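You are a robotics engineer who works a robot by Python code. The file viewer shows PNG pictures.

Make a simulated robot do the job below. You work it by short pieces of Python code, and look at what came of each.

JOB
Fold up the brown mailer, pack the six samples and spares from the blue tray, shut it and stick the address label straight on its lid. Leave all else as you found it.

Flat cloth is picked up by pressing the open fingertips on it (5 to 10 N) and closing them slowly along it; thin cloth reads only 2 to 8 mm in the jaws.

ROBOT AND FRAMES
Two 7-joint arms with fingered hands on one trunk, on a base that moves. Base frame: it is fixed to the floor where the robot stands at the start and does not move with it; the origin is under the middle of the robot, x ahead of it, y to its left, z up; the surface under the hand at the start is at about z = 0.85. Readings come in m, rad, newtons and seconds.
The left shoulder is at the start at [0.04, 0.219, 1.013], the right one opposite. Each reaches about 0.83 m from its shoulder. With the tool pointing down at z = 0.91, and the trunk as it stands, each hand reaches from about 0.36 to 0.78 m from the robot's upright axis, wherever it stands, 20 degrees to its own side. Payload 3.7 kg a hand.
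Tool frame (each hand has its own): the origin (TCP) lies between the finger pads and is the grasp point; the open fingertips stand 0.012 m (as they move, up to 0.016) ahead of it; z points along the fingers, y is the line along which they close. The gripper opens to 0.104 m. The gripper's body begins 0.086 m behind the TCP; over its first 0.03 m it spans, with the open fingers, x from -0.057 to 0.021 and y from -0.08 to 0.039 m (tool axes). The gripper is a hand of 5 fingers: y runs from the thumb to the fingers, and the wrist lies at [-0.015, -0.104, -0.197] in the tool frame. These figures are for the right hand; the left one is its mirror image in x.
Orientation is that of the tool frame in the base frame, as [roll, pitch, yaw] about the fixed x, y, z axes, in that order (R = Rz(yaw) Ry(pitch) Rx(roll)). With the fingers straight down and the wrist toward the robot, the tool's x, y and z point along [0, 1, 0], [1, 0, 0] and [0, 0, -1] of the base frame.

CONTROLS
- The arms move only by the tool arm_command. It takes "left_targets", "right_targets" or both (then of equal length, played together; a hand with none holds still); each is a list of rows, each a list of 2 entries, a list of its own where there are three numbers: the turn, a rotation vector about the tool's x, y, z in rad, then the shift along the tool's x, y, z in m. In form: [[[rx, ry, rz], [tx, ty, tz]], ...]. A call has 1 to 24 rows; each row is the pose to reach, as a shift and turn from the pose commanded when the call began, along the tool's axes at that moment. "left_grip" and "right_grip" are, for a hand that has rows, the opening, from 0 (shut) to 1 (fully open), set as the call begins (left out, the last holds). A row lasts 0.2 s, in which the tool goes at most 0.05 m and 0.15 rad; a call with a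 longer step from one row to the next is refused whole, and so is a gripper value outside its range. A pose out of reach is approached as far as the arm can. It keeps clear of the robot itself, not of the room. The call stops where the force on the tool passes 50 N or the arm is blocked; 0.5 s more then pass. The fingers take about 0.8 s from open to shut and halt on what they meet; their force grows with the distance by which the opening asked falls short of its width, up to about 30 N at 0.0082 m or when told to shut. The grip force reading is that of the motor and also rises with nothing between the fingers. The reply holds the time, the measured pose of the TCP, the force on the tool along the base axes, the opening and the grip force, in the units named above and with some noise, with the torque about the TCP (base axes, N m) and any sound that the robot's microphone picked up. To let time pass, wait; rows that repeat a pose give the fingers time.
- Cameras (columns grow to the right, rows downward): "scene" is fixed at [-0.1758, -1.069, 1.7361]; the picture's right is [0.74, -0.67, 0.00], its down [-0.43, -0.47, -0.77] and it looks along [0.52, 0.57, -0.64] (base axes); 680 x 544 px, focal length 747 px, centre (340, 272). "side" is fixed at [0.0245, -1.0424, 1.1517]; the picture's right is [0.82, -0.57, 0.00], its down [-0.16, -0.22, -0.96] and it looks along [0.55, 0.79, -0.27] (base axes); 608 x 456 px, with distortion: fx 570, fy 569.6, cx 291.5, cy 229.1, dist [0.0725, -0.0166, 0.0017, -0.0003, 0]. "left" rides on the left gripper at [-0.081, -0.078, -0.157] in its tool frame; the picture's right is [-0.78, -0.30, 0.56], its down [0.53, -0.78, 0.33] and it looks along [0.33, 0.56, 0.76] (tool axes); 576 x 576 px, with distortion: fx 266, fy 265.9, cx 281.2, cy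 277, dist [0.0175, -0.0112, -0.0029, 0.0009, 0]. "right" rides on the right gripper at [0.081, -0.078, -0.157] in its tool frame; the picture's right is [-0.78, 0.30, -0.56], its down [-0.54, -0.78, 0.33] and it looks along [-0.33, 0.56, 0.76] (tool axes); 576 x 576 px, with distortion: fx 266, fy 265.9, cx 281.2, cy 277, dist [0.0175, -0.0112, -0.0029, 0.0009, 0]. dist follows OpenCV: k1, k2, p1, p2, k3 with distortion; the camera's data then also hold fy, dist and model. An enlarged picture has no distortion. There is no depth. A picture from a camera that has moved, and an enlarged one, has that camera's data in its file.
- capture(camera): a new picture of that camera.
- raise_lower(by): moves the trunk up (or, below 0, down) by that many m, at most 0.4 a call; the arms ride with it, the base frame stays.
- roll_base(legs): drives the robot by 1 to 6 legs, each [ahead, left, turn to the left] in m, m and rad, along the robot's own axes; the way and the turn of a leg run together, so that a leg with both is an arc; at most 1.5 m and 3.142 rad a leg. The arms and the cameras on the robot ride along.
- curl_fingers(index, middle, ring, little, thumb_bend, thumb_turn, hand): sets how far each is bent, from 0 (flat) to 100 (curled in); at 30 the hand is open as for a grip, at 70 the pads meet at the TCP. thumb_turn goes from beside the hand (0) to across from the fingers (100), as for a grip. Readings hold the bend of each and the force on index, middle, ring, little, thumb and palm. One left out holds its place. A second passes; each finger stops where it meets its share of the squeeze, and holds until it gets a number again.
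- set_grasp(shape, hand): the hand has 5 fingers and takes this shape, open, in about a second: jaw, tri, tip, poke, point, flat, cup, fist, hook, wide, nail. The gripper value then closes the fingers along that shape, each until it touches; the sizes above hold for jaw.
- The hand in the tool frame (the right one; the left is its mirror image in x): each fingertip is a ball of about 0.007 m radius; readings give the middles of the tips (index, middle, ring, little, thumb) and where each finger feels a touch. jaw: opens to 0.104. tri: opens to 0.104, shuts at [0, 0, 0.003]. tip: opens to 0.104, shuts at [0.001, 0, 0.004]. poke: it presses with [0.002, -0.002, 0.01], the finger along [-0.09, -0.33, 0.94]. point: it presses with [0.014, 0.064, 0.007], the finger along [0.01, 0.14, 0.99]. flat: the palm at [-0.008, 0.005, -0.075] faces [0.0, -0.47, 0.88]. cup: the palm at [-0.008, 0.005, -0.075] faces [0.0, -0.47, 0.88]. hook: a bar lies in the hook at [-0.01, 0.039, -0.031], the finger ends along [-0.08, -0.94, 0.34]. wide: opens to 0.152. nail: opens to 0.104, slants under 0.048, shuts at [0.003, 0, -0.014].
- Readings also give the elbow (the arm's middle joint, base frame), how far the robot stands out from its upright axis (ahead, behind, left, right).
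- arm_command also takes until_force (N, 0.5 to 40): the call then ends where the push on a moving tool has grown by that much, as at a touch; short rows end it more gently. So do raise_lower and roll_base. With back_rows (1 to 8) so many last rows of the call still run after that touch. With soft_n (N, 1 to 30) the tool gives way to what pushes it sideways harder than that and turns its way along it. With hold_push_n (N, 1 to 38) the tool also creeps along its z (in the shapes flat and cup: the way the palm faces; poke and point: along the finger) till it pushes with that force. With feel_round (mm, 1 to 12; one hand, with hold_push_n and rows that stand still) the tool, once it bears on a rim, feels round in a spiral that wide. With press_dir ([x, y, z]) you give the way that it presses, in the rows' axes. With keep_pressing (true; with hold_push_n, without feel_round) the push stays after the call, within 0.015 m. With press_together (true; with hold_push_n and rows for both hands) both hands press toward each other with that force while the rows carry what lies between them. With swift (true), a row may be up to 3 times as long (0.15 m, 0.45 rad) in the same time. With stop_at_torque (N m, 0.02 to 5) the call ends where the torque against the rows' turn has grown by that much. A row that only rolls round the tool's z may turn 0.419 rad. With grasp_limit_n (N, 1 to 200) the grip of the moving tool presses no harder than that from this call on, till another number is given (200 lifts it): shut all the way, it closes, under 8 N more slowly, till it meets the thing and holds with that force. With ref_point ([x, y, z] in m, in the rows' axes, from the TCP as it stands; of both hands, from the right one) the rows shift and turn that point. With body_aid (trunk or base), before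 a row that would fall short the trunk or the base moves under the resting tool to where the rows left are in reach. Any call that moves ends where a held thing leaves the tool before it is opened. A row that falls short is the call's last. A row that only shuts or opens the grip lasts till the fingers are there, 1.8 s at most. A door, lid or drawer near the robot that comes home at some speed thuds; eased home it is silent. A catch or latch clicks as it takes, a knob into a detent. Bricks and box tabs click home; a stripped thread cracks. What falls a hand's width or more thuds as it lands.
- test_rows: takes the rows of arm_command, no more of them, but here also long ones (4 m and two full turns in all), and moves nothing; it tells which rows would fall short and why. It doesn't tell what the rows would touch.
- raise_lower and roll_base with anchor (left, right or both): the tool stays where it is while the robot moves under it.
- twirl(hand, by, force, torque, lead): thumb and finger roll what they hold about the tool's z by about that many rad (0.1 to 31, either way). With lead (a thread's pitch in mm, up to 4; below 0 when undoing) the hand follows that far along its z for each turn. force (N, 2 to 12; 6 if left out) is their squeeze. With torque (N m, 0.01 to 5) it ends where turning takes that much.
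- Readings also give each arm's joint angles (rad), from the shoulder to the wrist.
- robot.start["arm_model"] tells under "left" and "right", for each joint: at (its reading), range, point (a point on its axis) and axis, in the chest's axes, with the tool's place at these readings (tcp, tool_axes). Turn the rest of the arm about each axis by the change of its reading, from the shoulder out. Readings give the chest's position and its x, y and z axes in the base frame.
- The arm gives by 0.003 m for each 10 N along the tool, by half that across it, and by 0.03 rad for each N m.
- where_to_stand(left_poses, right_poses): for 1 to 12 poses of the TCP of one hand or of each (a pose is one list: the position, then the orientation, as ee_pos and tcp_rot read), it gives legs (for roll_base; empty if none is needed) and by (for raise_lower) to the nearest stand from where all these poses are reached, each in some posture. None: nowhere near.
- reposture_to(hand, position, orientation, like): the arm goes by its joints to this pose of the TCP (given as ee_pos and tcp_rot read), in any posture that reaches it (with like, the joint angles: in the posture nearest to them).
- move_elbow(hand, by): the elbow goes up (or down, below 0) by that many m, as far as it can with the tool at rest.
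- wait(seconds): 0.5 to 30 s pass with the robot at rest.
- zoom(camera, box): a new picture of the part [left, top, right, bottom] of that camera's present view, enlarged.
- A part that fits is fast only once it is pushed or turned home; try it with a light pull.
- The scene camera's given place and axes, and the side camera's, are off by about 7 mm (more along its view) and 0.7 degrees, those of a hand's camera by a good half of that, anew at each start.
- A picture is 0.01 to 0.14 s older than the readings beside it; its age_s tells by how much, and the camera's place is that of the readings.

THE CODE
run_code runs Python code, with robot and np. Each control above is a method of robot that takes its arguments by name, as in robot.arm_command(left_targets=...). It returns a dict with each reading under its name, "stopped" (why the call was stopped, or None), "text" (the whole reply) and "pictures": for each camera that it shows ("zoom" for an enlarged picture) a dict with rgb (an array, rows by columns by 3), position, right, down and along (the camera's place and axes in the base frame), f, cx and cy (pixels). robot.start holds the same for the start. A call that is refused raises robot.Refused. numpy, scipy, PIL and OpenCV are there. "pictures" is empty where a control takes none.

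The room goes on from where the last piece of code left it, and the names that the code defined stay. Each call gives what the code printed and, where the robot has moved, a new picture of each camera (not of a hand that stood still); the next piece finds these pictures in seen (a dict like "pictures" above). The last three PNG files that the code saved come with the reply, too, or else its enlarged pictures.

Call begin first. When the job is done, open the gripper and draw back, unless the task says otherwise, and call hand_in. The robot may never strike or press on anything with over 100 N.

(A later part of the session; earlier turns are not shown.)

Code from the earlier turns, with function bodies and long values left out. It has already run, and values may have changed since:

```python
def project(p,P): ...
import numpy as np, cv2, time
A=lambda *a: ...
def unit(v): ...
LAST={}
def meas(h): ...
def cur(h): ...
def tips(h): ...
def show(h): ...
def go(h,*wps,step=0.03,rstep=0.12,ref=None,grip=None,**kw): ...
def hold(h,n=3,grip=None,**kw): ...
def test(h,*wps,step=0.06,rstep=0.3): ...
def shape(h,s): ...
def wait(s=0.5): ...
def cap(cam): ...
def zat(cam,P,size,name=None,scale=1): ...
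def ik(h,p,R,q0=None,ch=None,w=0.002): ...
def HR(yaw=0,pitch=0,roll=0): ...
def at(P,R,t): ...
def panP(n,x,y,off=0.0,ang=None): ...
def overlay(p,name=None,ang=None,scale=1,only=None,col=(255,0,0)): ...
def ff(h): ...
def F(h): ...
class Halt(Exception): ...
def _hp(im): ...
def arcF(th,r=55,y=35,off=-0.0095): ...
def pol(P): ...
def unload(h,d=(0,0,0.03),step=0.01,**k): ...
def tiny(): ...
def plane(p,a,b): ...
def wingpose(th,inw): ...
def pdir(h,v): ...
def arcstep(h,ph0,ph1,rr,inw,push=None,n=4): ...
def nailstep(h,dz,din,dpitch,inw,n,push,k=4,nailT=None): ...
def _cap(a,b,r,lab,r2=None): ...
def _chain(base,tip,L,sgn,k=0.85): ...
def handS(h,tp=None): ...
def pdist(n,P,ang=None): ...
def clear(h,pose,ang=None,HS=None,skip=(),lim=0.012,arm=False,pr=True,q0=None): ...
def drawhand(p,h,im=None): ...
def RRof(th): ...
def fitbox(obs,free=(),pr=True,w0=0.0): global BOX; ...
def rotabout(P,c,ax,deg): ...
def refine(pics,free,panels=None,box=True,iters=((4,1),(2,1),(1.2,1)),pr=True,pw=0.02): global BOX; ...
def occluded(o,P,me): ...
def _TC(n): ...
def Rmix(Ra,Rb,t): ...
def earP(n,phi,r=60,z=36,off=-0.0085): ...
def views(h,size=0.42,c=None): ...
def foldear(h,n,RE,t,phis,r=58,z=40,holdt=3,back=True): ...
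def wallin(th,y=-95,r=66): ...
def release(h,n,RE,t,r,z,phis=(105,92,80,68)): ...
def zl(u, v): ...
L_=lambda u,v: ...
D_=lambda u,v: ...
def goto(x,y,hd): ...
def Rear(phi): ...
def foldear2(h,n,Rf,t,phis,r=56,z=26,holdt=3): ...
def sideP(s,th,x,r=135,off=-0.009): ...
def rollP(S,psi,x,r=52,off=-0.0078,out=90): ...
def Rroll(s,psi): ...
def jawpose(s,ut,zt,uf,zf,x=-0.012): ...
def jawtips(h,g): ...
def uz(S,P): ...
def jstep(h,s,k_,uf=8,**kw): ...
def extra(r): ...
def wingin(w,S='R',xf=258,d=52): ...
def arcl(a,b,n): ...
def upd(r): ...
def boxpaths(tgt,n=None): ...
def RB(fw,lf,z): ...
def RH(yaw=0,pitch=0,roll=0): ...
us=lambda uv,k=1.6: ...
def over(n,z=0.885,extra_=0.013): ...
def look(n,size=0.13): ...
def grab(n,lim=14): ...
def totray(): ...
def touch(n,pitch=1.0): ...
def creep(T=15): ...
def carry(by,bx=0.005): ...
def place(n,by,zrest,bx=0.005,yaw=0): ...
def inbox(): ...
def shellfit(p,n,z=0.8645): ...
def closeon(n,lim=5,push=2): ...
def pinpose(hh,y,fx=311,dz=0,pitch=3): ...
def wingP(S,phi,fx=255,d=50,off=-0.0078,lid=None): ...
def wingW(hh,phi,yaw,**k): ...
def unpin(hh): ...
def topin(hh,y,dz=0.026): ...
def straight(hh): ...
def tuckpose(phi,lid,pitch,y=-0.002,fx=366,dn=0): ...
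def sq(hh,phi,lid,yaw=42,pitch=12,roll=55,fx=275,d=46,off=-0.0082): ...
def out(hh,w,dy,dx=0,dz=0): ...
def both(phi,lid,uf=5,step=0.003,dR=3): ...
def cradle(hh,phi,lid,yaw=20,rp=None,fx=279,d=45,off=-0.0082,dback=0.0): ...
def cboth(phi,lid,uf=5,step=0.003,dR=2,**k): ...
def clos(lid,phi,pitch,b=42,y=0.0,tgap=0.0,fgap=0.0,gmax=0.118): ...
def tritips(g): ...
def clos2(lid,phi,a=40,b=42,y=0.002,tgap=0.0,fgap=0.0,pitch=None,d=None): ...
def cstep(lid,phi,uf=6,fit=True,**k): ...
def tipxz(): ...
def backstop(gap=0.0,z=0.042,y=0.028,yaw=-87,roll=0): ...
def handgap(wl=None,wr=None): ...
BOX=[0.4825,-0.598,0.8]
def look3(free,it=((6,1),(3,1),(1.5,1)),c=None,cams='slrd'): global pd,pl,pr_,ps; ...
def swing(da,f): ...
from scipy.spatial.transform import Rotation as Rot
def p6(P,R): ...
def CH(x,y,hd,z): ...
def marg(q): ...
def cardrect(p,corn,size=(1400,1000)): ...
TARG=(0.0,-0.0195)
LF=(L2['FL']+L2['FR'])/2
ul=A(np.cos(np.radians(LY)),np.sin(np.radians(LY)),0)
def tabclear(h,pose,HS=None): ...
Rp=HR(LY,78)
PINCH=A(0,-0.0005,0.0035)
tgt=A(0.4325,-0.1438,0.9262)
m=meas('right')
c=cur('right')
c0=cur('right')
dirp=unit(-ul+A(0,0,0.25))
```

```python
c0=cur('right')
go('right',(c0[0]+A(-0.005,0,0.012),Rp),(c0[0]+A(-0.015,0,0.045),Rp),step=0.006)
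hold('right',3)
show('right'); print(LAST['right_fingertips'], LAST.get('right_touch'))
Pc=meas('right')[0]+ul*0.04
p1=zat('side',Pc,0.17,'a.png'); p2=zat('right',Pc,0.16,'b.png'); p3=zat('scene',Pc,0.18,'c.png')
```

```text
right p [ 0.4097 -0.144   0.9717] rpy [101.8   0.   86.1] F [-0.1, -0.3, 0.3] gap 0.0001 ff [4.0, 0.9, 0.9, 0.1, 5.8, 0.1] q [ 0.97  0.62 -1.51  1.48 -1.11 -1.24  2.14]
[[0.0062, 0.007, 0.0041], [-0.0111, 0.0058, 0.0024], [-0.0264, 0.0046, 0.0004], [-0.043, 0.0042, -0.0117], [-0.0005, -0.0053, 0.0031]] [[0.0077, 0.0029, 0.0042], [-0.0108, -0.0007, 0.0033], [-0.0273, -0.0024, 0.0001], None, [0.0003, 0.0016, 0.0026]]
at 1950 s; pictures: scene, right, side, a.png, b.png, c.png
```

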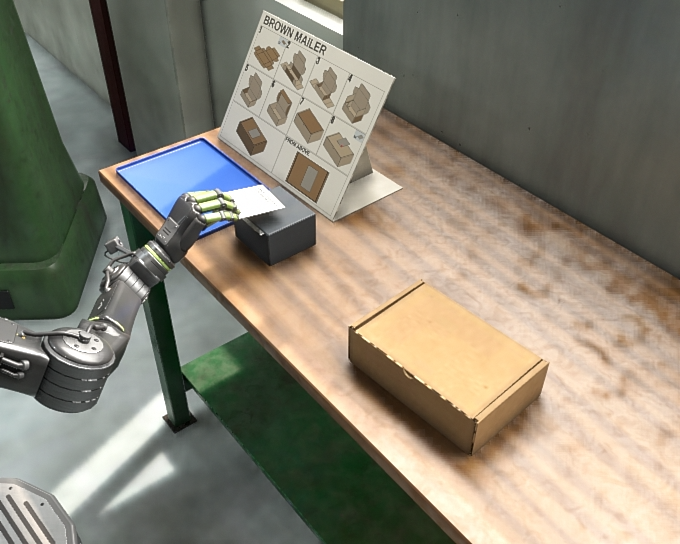

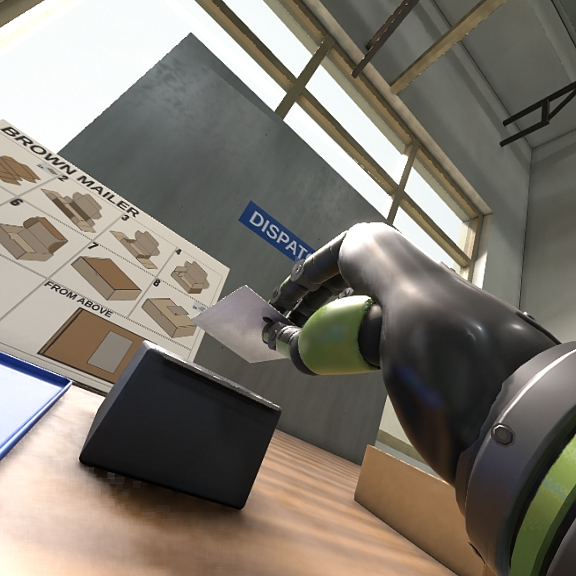

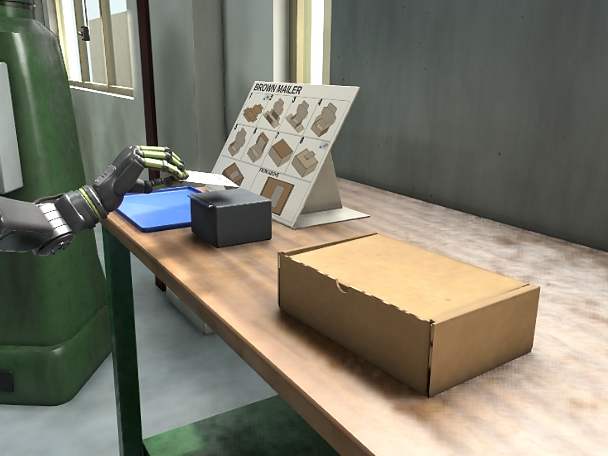

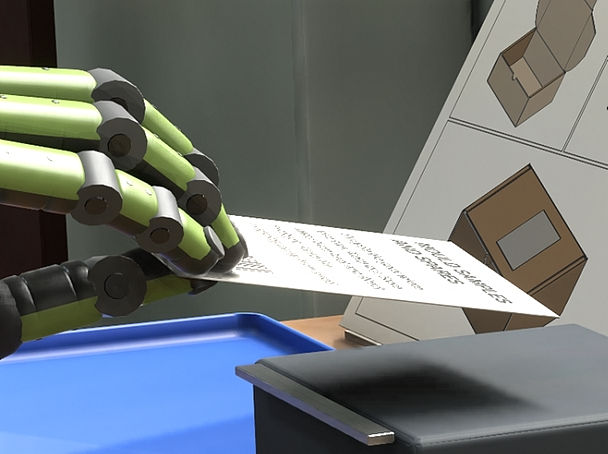

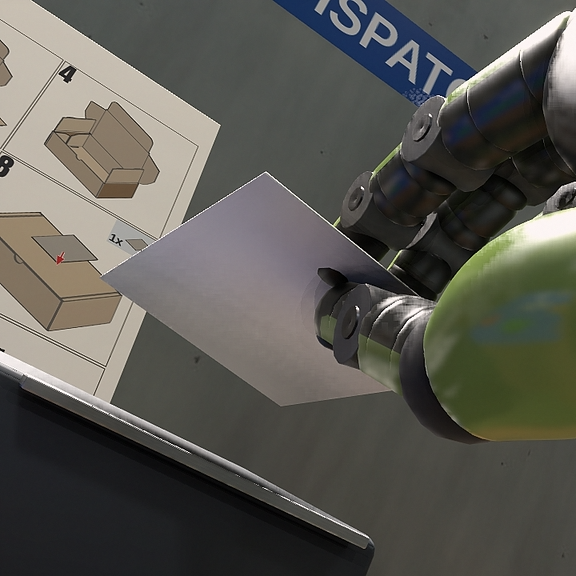

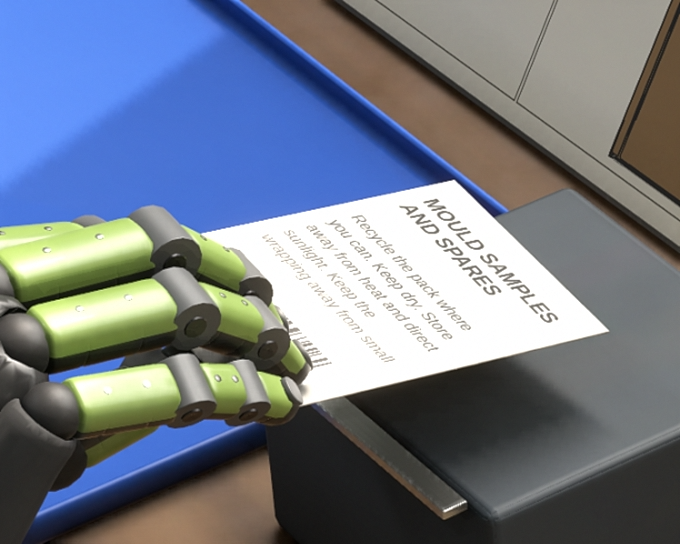

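```python
from scipy.optimize import least_squares
LW,LL=0.0762,0.1143
LC={'FL':A(-LL/2,LW/2,0),'FR':A(-LL/2,-LW/2,0),'BR':A(LL/2,-LW/2,0),'BL':A(LL/2,LW/2,0)}
def fitlab(obs,P0,R0,pr=True):
    def f(x):
        R=Rot.from_rotvec(x[3:]).as_matrix()@R0
        return np.concatenate([(np.ravel(project(p,P0+x[:3]+R@LC[k]))-np.array(uv))/p['f']*np.linalg.norm(P0-np.array(p['position']))*1000 for p,k,uv in obs])
    s=least_squares(f,np.zeros(6),x_scale=[.01]*3+[.1]*3)
    R=Rot.from_rotvec(s.x[3:]).as_matrix()@R0; P=P0+s.x[:3]
    if pr: print('label',P,'rpy',Rot.from_matrix(R).as_euler('xyz',degrees=True),'res mm',np.round(s.fun,1))
    return P,R
obs=[(p1,'BL',(451,241)),(p1,'BR',(560,317)),(p2,'FL',(266,171)),(p2,'BL',(101,276)),(p2,'BR',(282,406)),(p3,'BL',(455,180)),(p3,'BR',(609,331))]
m=meas('right')
LP,LR=fitlab(obs,Pc,np.eye(3))
LT=(m[1].T@(LP-m[0]), m[1].T@LR)
print('in tool',LT, 'pinch in label', LR.T@(m[0]+m[1]@PINCH-LP))
wait(4)
p2b=zat('right',Pc,0.16,'b.png')
show('right')
```

```text
label [ 0.4531 -0.1481  0.9642] rpy [ 7.128  11.4756 -3.137 ] res mm [-0.2  0.  -0.1  0.1 -0.1 -0.1  0.1 -0.2 -0.2 -0.7  0.   0.2  0.5  0.6]
in tool (array([-0.0012,  0.0016,  0.0442]), array([[ 0.0128,  0.9925, -0.1215],
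       [ 0.0049,  0.1214,  0.9926],
       [ 0.9999, -0.0133, -0.0033]])) pinch in label [-0.0407  0.0014 -0.002 ]
right p [ 0.4097 -0.1439  0.9717] rpy [101.9   0.   85.9] F [-0.2, -0.3, -0.9] gap 0.0001 ff [3.9, 0.9, 0.8, 0.0, 5.5, 0.0] q [ 0.97  0.62 -1.51  1.48 -1.11 -1.24  2.14]
at 1954 s; pictures: scene, side, b.png
```

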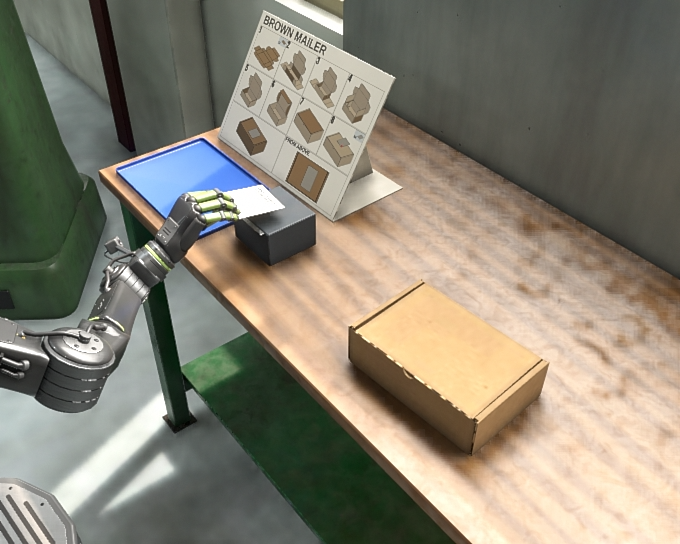

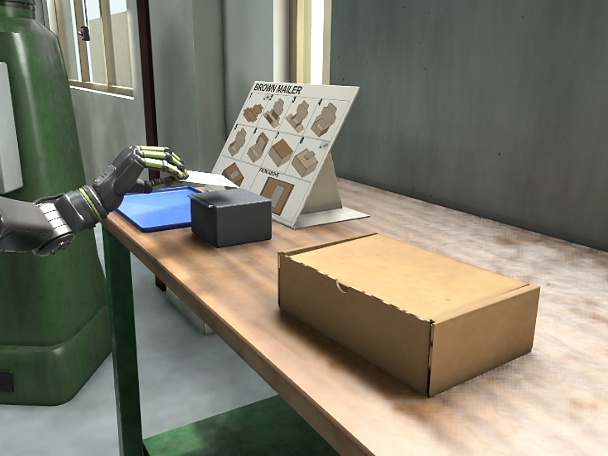

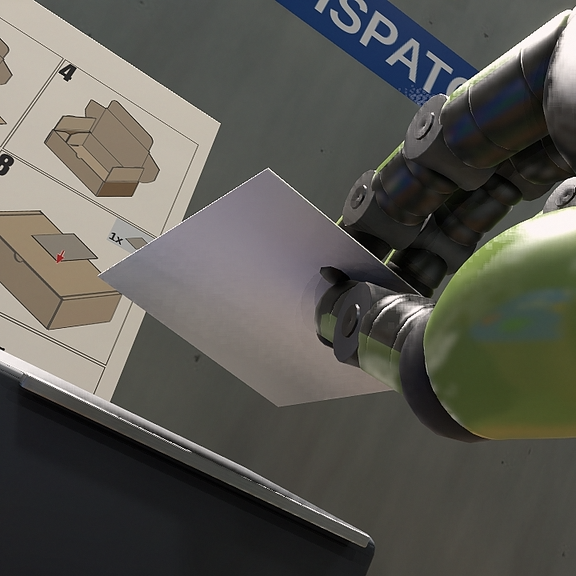

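```python
def lidpt(x,y):
    # point on the lid's outer face at box coords x,y
    a=panP('lid',158.5,0,-0.00165); b=panP('lid',316.5,0,-0.00165)
    xa,xb=toB(a)[0],toB(b)[0]
    z=a[2]+(b[2]-a[2])*(x-xa)/(xb-xa)
    P=B(x,y,0.0); P[2]=z; return P
print(lidpt(LL/2,-0.0195), lidpt(-LL/2,-0.0195))
def labpose(tilt,dz=0.0,dx=0.0,dy=0.0,dyaw=0.0):
    R=Rot.from_euler('xyz',[0,tilt,BOX[2]+dyaw],degrees=True).as_matrix()
    E=lidpt(TARG[0]+LL/2+dx,TARG[1]+dy)+A(0,0,dz)
    return E-R@A(LL/2,0,0),R
def handfor(lp,LT):
    R=lp[1]@LT[1].T
    return lp[0]-R@LT[0],R
for t in (14,16,18,20):
    hp=handfor(labpose(t),LT); print(t,hp[0],tabclear('right',hp)); clear('right',hp,lim=0.02)
hp=handfor(labpose(17),LT)
qr=np.array(LAST['right_joint angles']); ql=np.array(LAST['left_joint angles'])
POKE=A(-0.002,-0.002,0.010)
Pk=lidpt(0.043,-0.0195)
res=[]
for x in (-0.05,-0.10,-0.15):
  for y in (-0.45,-0.52,-0.6):
    for hd in (-10,-20,-30):
        ch=CH(x,y,hd,1.165)
        q1,e1=ik('right',hp[0],hp[1],q0=qr,ch=ch)
        q2,e2=ik('right',hp[0]+A(-0.07,0,0.02),hp[1],q0=q1,ch=ch)
        Rl=BR(-55,25); lp=at(Pk,Rl,POKE)
        q3,e3=ik('left',lp[0],Rl,q0=ql,ch=ch)
        print(x,y,hd,'R e %.3f %.3f m %.2f %.2f'%(e1,e2,marg(q1),marg(q2)),np.round(q1,2),'L e %.3f m %.2f q4 %.2f'%(e3,marg(q3),q3[3]))
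```

```text
[ 0.5375 -0.6169  0.9289] [ 0.4232 -0.6183  0.9224]
14 [ 0.4388 -0.6165  0.9519] (32, 'wrist')
[(-8, 'front', 'thumb'), (-2, 'lid', 'thumb'), (-1, 'table', 'wrist'), (0, 'tuck', 'thumb')] 
16 [ 0.4396 -0.6165  0.9554] (41, 'wrist')
[(-3, 'front', 'thumb'), (2, 'lid', 'thumb'), (4, 'tuck', 'thumb'), (10, 'table', 'wrist')] 
18 [ 0.4406 -0.6165  0.9588] (49, 'wrist')
[(1, 'front', 'thumb'), (6, 'lid', 'thumb'), (9, 'tuck', 'thumb')] 
20 [ 0.4417 -0.6165  0.9621] (58, 'wrist')
[(6, 'front', 'thumb'), (10, 'lid', 'thumb'), (13, 'tuck', 'thumb')] 
-0.05 -0.45 -10 R e 0.000 0.000 m 0.52 0.27 [ 0.88  0.74 -1.67  2.   -1.18 -1.27  1.86] L e 0.000 m 0.69 q4 1.54
-0.05 -0.45 -20 R e 0.000 0.000 m 0.64 0.37 [ 0.94  0.56 -1.69  1.88 -1.17 -1.15  1.89] L e 0.007 m 0.05 q4 1.71
-0.05 -0.45 -30 R e 0.000 0.000 m 0.76 0.48 [ 0.98  0.37 -1.72  1.75 -1.18 -1.05  1.95] L e 0.017 m 0.05 q4 1.86
-0.05 -0.52 -10 R e 0.000 0.000 m 0.56 0.32 [ 0.87  0.53 -1.67  1.95 -1.14 -1.35  1.71] L e 0.000 m 0.05 q4 1.68
-0.05 -0.52 -20 R e 0.000 0.000 m 0.68 0.42 [ 0.91  0.36 -1.7   1.83 -1.13 -1.23  1.76] L e 0.002 m 0.05 q4 1.85
-0.05 -0.52 -30 R e 0.000 0.000 m 0.60 0.52 [ 0.94  0.2  -1.73  1.71 -1.13 -1.12  1.81] L e 0.013 m 0.05 q4 1.98
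-0.05 -0.6 -10 R e 0.000 0.000 m 0.60 0.45 [ 0.85  0.29 -1.68  1.83 -1.12 -1.41  1.6 ] L e 0.000 m 0.05 q4 1.77
-0.05 -0.6 -20 R e 0.000 0.000 m 0.54 0.54 [ 0.87  0.13 -1.71  1.72 -1.11 -1.3   1.65] L e 0.000 m 0.58 q4 1.93
-0.05 -0.6 -30 R e 0.000 0.000 m 0.39 0.48 [ 0.88 -0.01 -1.75  1.61 -1.11 -1.19  1.71] L e 0.000 m 0.45 q4 2.07
-0.1 -0.45 -10 R e 0.000 0.000 m 0.68 0.40 [ 0.94  0.66 -1.64  1.84 -1.13 -1.19  1.93] L e 0.000 m 0.05 q4 1.30
-0.1 -0.45 -20 R e 0.000 0.000 m 0.81 0.52 [ 0.99  0.47 -1.66  1.7  -1.14 -1.08  1.97] L e 0.000 m 0.05 q4 1.51
-0.1 -0.45 -30 R e 0.000 0.000 m 0.67 0.64 [ 1.03  0.27 -1.7   1.55 -1.17 -0.98  2.04] L e 0.000 m 0.82 q4 1.69
-0.1 -0.52 -10 R e 0.000 0.000 m 0.72 0.45 [ 0.93  0.47 -1.64  1.79 -1.09 -1.26  1.8 ] L e 0.000 m 0.05 q4 1.45
-0.1 -0.52 -20 R e 0.000 0.000 m 0.69 0.56 [ 0.96  0.29 -1.67  1.66 -1.1  -1.15  1.84] L e 0.000 m 0.87 q4 1.64
-0.1 -0.52 -30 R e 0.000 0.000 m 0.51 0.64 [ 0.98  0.11 -1.7   1.51 -1.12 -1.05  1.91] L e 0.000 m 0.71 q4 1.81
-0.1 -0.6 -10 R e 0.000 0.000 m 0.64 0.55 [ 0.91  0.24 -1.64  1.67 -1.07 -1.32  1.69] L e 0.000 m 0.29 q4 1.54
-0.1 -0.6 -20 R e 0.000 0.000 m 0.47 0.56 [ 0.93  0.07 -1.68  1.54 -1.08 -1.21  1.75] L e 0.000 m 0.79 q4 1.72
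-0.1 -0.6 -30 R e 0.000 0.000 m 0.30 0.42 [ 0.93 -0.1  -1.72  1.41 -1.1  -1.1   1.82] L e 0.000 m 0.65 q4 1.87
-0.15 -0.45 -10 R e 0.000 0.000 m 0.86 0.56 [ 0.99  0.58 -1.61  1.65 -1.11 -1.1   2.01] L e 0.000 m 0.50 q4 1.00
-0.15 -0.45 -20 R e 0.000 0.000 m 0.77 0.69 [ 1.04  0.36 -1.65  1.49 -1.14 -1.    2.07] L e 0.000 m 0.05 q4 1.26
-0.15 -0.45 -30 R e 0.000 0.000 m 0.55 0.72 [ 1.06  0.15 -1.68  1.32 -1.2  -0.91  2.16] L e 0.000 m 1.04 q4 1.47
-0.15 -0.52 -10 R e 0.000 0.000 m 0.81 0.60 [ 0.98  0.4  -1.62  1.61 -1.06 -1.17  1.88] L e 0.000 m 0.82 q4 1.17
-0.15 -0.52 -20 R e 0.000 0.000 m 0.60 0.73 [ 1.01  0.2  -1.65  1.45 -1.09 -1.06  1.95] L e 0.000 m 1.07 q4 1.40
-0.15 -0.52 -30 R e 0.000 0.000 m 0.40 0.56 [ 1.02 -0.   -1.68  1.28 -1.14 -0.96  2.04] L e 0.000 m 0.93 q4 1.59
-0.15 -0.6 -10 R e 0.000 0.000 m 0.59 0.64 [ 0.96  0.19 -1.62  1.49 -1.04 -1.23  1.79] L e 0.000 m 0.05 q4 1.28
-0.15 -0.6 -20 R e 0.000 0.000 m 0.39 0.51 [ 0.97 -0.01 -1.65  1.33 -1.07 -1.11  1.86] L e 0.000 m 1.03 q4 1.48
-0.15 -0.6 -30 R e 0.000 0.000 m 0.20 0.35 [ 0.97 -0.2  -1.69  1.16 -1.12 -1.01  1.95] L e 0.000 m 0.86 q4 1.65
at 1954 s; pictures: none, as the robot has not moved
```

```python
c0=cur('right')
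go('right',(c0[0]+A(-0.02,0.02,0.07),HR(2,74)),step=0.015)
shape('left','poke')
goto(-0.2,-0.42,-3)
show('right')
goto(-0.12,-0.50,-15)
show('right'); show('left'); print(LAST['left_fingertips'])
m=meas('right'); Pc=m[0]+m[1]@LT[0]
p2=zat('right',Pc,0.16,'b.png'); p3=zat('scene',Pc,0.18,'c.png')
print({k:np.round(project(p2,Pc+m[1]@LT[1]@LC[k])) for k in LC})
```

```text
base [-0.2012, -0.4172, -0.054] None 
right p [ 0.4281 -0.6072  1.0435] rpy [106.   -0.1  88.9] F [0.3, -0.6, -0.2] gap 0.0001 ff [3.4, 0.9, 0.5, 0.1, 5.0, 0.1] q [ 1.07  0.75 -1.46  1.78 -0.91 -1.12  1.95]
base [-0.1181, -0.5, -0.255] None 
right p [ 0.4572 -0.8154  1.043 ] rpy [106.   -0.1  76.8] F [0.1, -0.4, 0.8] gap 0.0001 ff [3.5, 0.9, 0.6, 0.0, 5.1, 0.0] q [ 1.07  0.75 -1.46  1.78 -0.91 -1.12  1.95]
left p [ 0.3379 -0.2659  1.0614] rpy [160.   -0.3  34.1] F [-0.1, -0.5, 0.1] gap 0.0 ff [0.0, 0.1, 0.0, 0.0, 0.0, 0.1] q [ 0.8   1.93 -0.82  2.13  2.44 -0.61 -0.82]
[[-0.0025, 0.0013, 0.0027], [0.0093, -0.0043, -0.0464], [0.0253, -0.0069, -0.0555], [0.0373, -0.0089, -0.0601], [-0.0058, -0.0034, -0.0411]]
{'FL': array([282., 144.]), 'FR': array([527., 344.]), 'BR': array([295., 378.]), 'BL': array([115., 250.])}
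at 1964 s; pictures: scene, right, left, side, b.png, c.png
```

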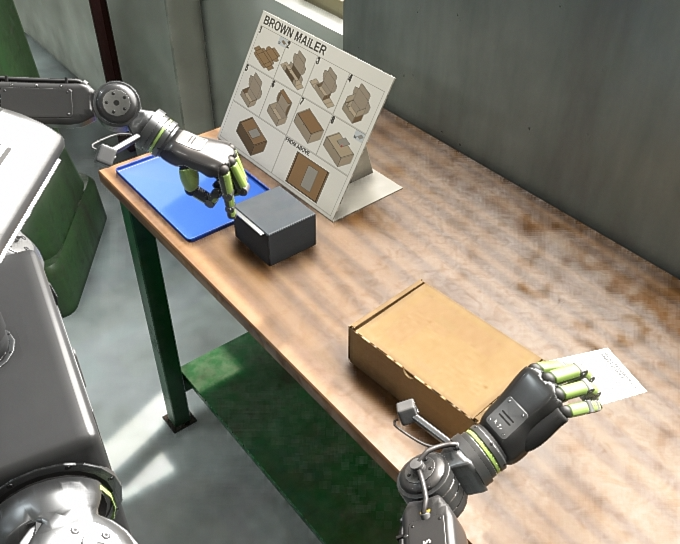

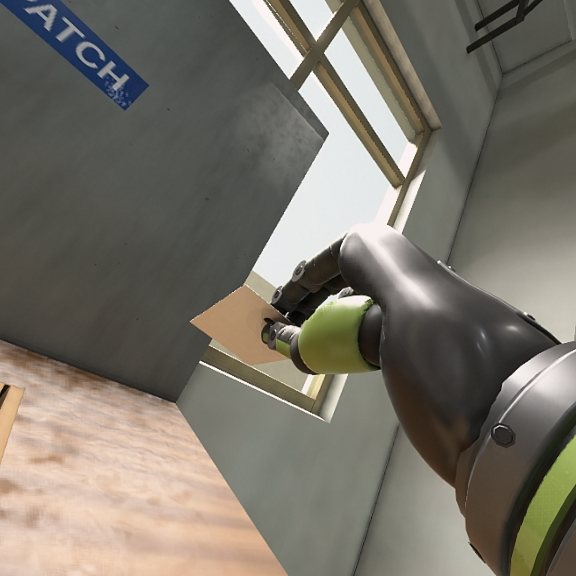

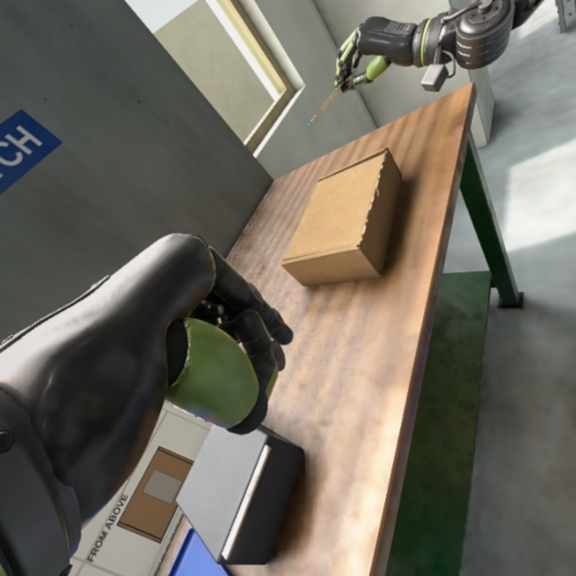

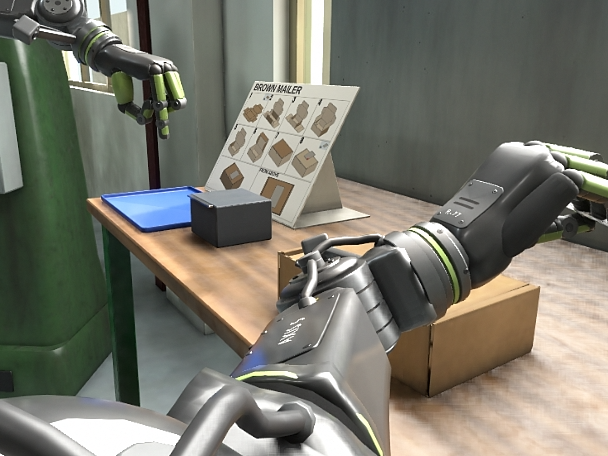

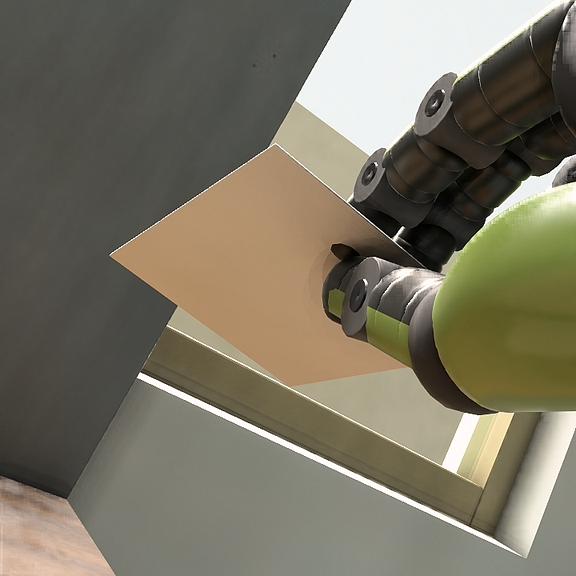

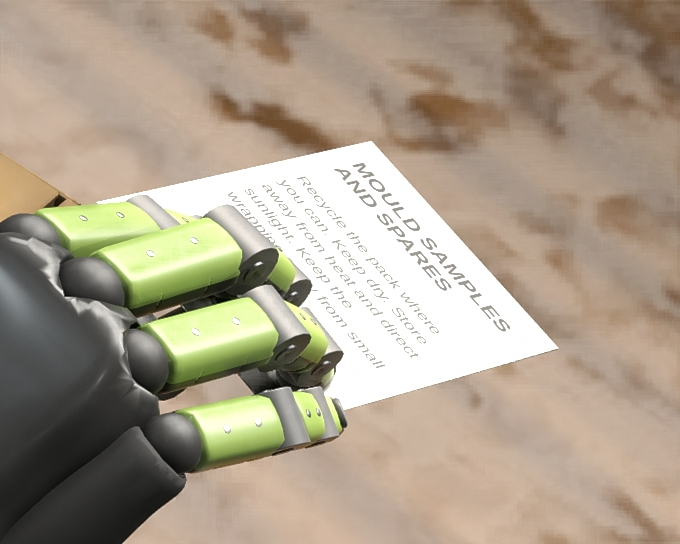

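```python
m=meas('right')
LP,LR=fitlab([(p2,'FL',(275,144)),(p2,'BL',(110,255)),(p2,'BR',(290,386)),(p3,'BL',(372,141)),(p3,'BR',(559,349))],Pc,m[1]@LT[1])
LT=(m[1].T@(LP-m[0]), m[1].T@LR); print(LT, 'pinch in label', LR.T@(m[0]+m[1]@PINCH-LP))
hp1=handfor(labpose(20,dz=0.07),LT); hp2=handfor(labpose(20,dz=0.025),LT); hp0=handfor(labpose(20),LT)
Rl=BR(-68,30)
Pk=lidpt(0.043,-0.0195)
lp1=at(Pk+A(0,0.05,0.10),Rl,POKE); lp2=at(Pk+A(0,0.02,0.06),Rl,POKE); lp0=at(Pk+A(0,0,0.005),Rl,POKE)
print(handgap(lp2,hp2), handgap(lp0,hp0))
clear('left',lp0,lim=0.03); clear('right',hp0,lim=0.02)
print(test('left',lp1,lp2,lp0)); print(test('right',hp1,hp2,hp0,(hp0[0]+A(-0.07,0,0.01),hp0[1])))
go('right',hp1,hp2,step=0.02)
go('left',lp1,lp2,step=0.03)
show('right'); show('left')
m=meas('right'); Pc=m[0]+m[1]@LT[0]
p2=zat('right',Pc,0.16,'b.png'); p3=zat('scene',Pc,0.3,'c.png'); p4=zat('left',Pc,0.22,'a.png')
for p in (p2,p3,p4): print({k:np.round(project(p,Pc+m[1]@LT[1]@LC[k])) for k in LC})
```

```text
label [ 0.4971 -0.8245  1.0302] rpy [  8.1156  16.1794 -12.7733] res mm [-0.  -0.  -0.2 -0.1  0.3  0.3 -0.2 -0.2  0.2  0. ]
(array([ 0.0002, -0.001 ,  0.0428]), array([[ 0.0063,  0.9904, -0.1383],
       [-0.0032,  0.1383,  0.9904],
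       [ 1.    , -0.0058,  0.004 ]])) pinch in label [-0.0393  0.0001  0.0004]
(57, 'thumb', 'index_tip') (48, 'thumb', 'index_tip')
[(6, 'lid', 'index_tip')] 
[(8, 'front', 'thenar'), (12, 'lid', 'thumb'), (15, 'tuck', 'thumb')] 
every row is in reach
left fingertips at the last pose, as now bent (base frame): [[0.522, -0.616, 0.94], [0.521, -0.584, 0.981], [0.533, -0.572, 0.986], [0.543, -0.563, 0.99], [0.509, -0.594, 0.976]]
every row is in reach
right fingertips at the last pose, as now bent (base frame): [[0.379, -0.611, 0.978], [0.379, -0.627, 0.98], [0.376, -0.645, 0.98], [0.365, -0.66, 0.987], [0.374, -0.618, 0.968]]
right p [ 0.4435 -0.618   0.9875] rpy [109.8   7.4  93.2] F [-0.1, -0.2, 0.3] gap 0.0001 ff [3.8, 0.9, 0.6, 0.0, 5.5, 0.0] q [ 1.03  0.45 -1.59  1.77 -0.96 -1.09  1.77]
left p [ 0.5243 -0.5935  0.9961] rpy [150.1  -0.1  22.8] F [0.4, 0.3, 0.8] gap 0.0 ff [0.0, 0.1, 0.0, 0.1, 0.1, 0.0] q [ 1.03  0.5  -0.76  1.35  1.43 -0.83 -0.49]
{'FL': array([278., 140.]), 'FR': array([525., 345.]), 'BR': array([295., 381.]), 'BL': array([115., 249.])}
{'FL': array([200., 255.]), 'FR': array([336., 349.]), 'BR': array([480., 291.]), 'BL': array([349., 205.])}
{'FL': array([426., 313.]), 'FR': array([408., 136.]), 'BR': array([226., 275.]), 'BL': array([188., 415.])}
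at 1971 s; pictures: scene, right, left, side, b.png, c.png, a.png
```

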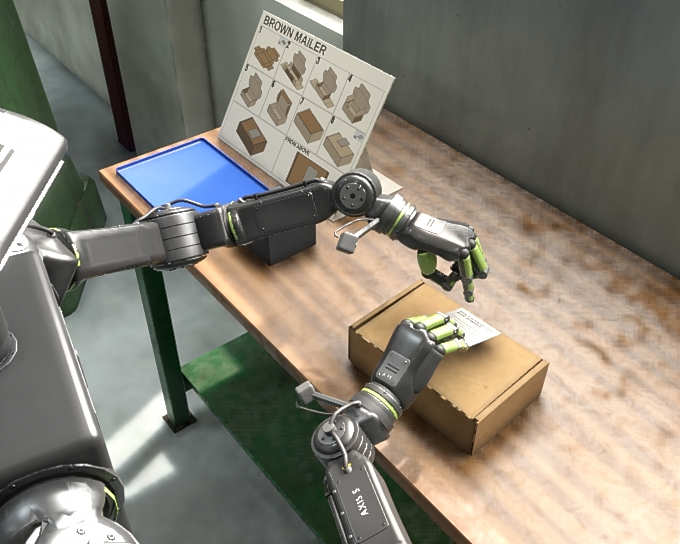

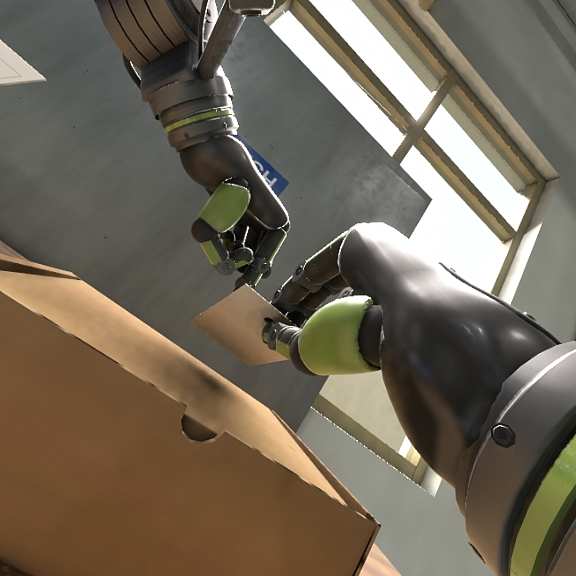

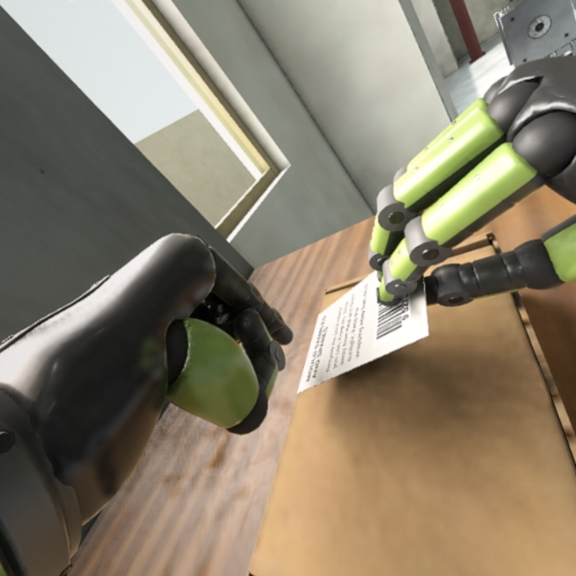

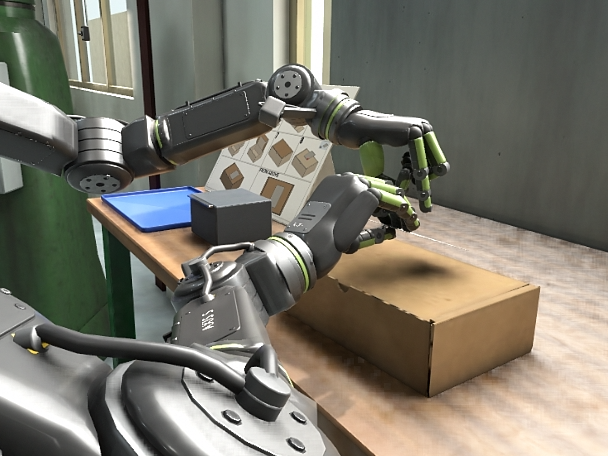

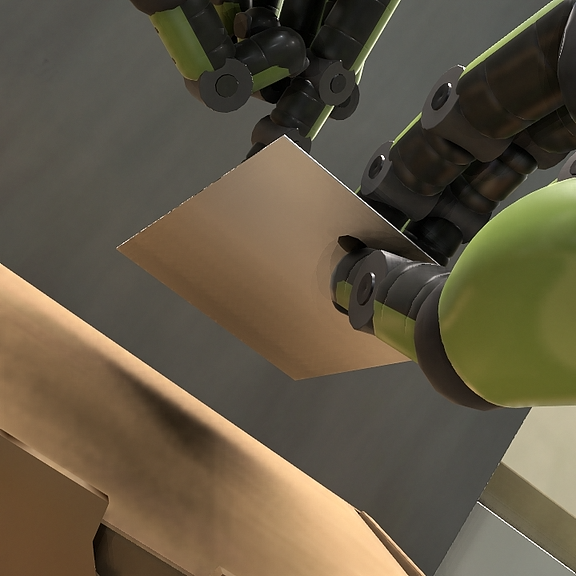

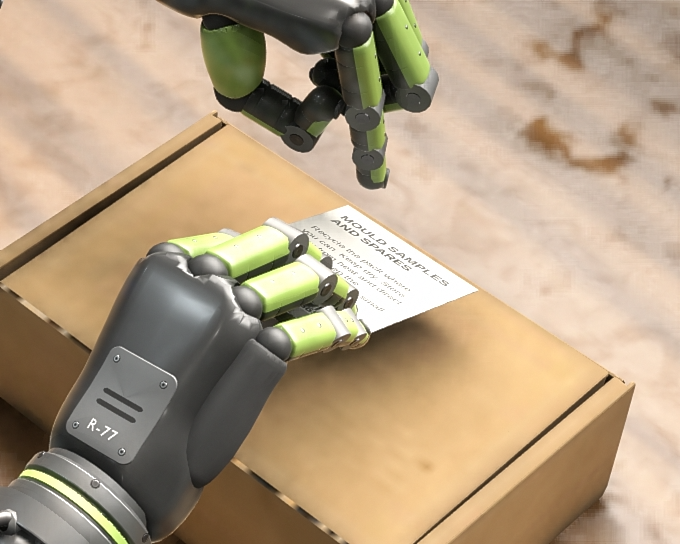

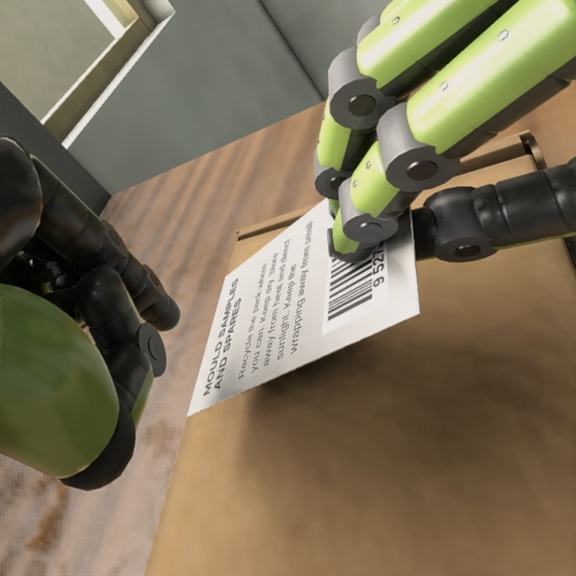

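```python
m=meas('right')
LP,LR=fitlab([(p2,'FL',(285,135)),(p2,'BL',(117,247)),(p2,'BR',(296,380)),(p3,'BL',(346,205)),(p3,'BR',(479,291)),(p4,'FL',(420,314)),(p4,'BL',(187,416)),(p4,'BR',(225,276))],Pc,m[1]@LT[1])
LT=(m[1].T@(LP-m[0]), m[1].T@LR); print(LT, 'pinch in label', LR.T@(m[0]+m[1]@PINCH-LP))
print({k:toB(LP+LR@LC[k]) for k in LC})
pl=cap('left'); pr_=cap('right'); ps=zat('scene',B(0,0,0.06),0.36)
overlay(pl,'a.png',scale=1.5); overlay(pr_,'b.png',scale=1.5); overlay(ps,'c.png',scale=1.5)
```

```text
label [ 0.4837 -0.6171  0.9729] rpy [ 0.3803 20.5944  0.9309] res mm [-1.4 -0.4 -0.7  0.2 -0.5 -0.   1.  -0.2  0.  -0.4  0.5 -1.3  0.  -0.2  0.3 -0.2]
(array([ 0.0005, -0.0002,  0.0428]), array([[ 0.0085,  0.9899, -0.1419],
       [-0.0153,  0.142 ,  0.9898],
       [ 0.9998, -0.0063,  0.0163]])) pinch in label [-0.0393 -0.0003 -0.0009]
{'FL': array([-0.0502,  0.0188,  0.1432]), 'FR': array([-0.0501, -0.0574,  0.1428]), 'BR': array([ 0.0569, -0.057 ,  0.1026]), 'BL': array([0.0568, 0.0192, 0.103 ])}
at 1971 s; pictures: a.png, b.png, c.png
```

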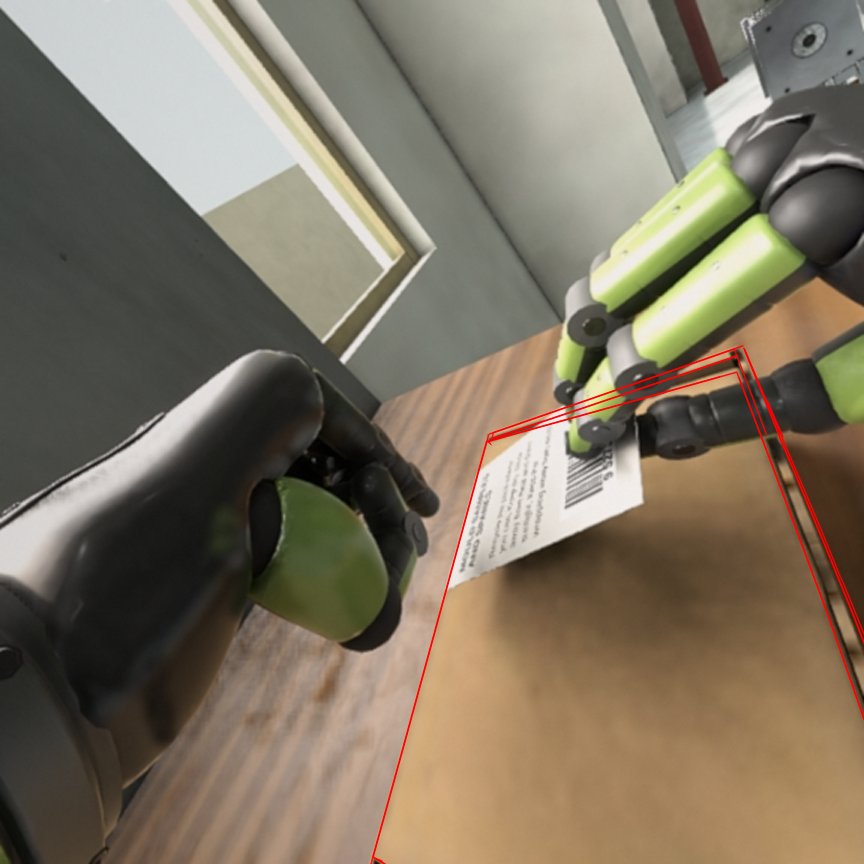

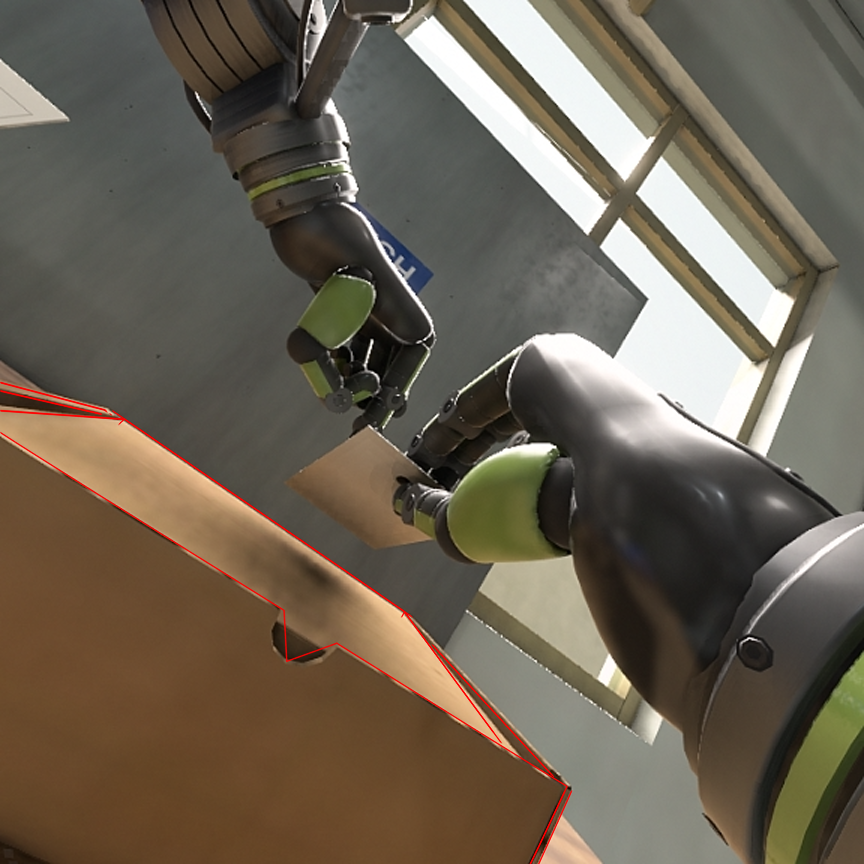

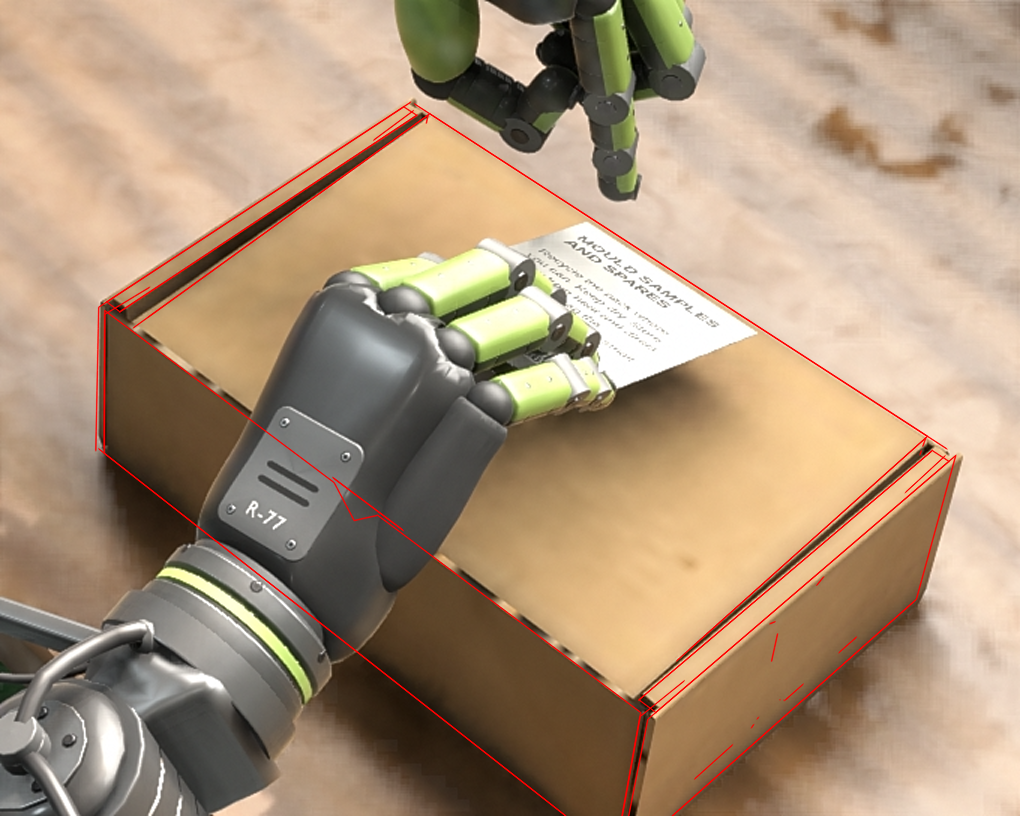

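```python
m=meas('right'); c=cur('right')
off=c[0]-m[0]
hp0=handfor(labpose(20,dz=-0.0015),LT)
clear('right',hp0,lim=0.02)
print(hp0[0]-m[0], np.degrees(Rot.from_matrix(hp0[1]@m[1].T).as_rotvec()))
Rc=hp0[1]@m[1].T@c[1]
go('right',(hp0[0]+A(0,0,0.008),Rc),step=0.006)
go('right',(hp0[0],Rc),step=0.002,until_force=2)
Pk=lidpt(0.043,-0.0195)
go('left',at(Pk+A(0,0.004,0.03),Rl,POKE),step=0.015)
show('right'); show('left')
m=meas('right'); Pc=m[0]+m[1]@LT[0]
p2=zat('right',Pc,0.16,'b.png'); p3=zat('scene',Pc,0.2,'c.png'); p4=zat('left',Pc,0.22,'a.png')
for p in (p2,p3,p4): print({k:np.round(project(p,Pc+m[1]@LT[1]@LC[k])) for k in LC})
```

```text
[(5, 'front', 'thumb'), (9, 'lid', 'thumb'), (12, 'tuck', 'thumb')] 
[-0.     -0.0002 -0.0263] [-0.3482 -0.5994 -0.1029]
right p [ 0.4425 -0.6191  0.9602] rpy [109.4   7.8  93.1] F [-1.2, -0.5, -0.8] gap 0.0001 ff [4.1, 0.7, 1.0, 0.1, 5.7, 0.1] q [ 0.99  0.43 -1.62  1.7  -1.04 -1.11  1.84]
left p [ 0.5228 -0.6089  0.9662] rpy [150.1  -0.1  22.8] F [-0.7, 0.0, -0.3] gap 0.0 ff [0.1, 0.0, 0.1, 0.0, 0.0, 0.1] q [ 0.99  0.46 -0.77  1.31  1.41 -0.78 -0.53]
{'FL': array([282., 138.]), 'FR': array([526., 342.]), 'BR': array([294., 382.]), 'BL': array([115., 251.])}
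{'FL': array([128., 248.]), 'FR': array([331., 391.]), 'BR': array([549., 301.]), 'BL': array([352., 170.])}
{'FL': array([421., 327.]), 'FR': array([406., 136.]), 'BR': array([230., 269.]), 'BL': array([189., 412.])}
at 1974 s; pictures: scene, right, left, side, b.png, c.png, a.png
```

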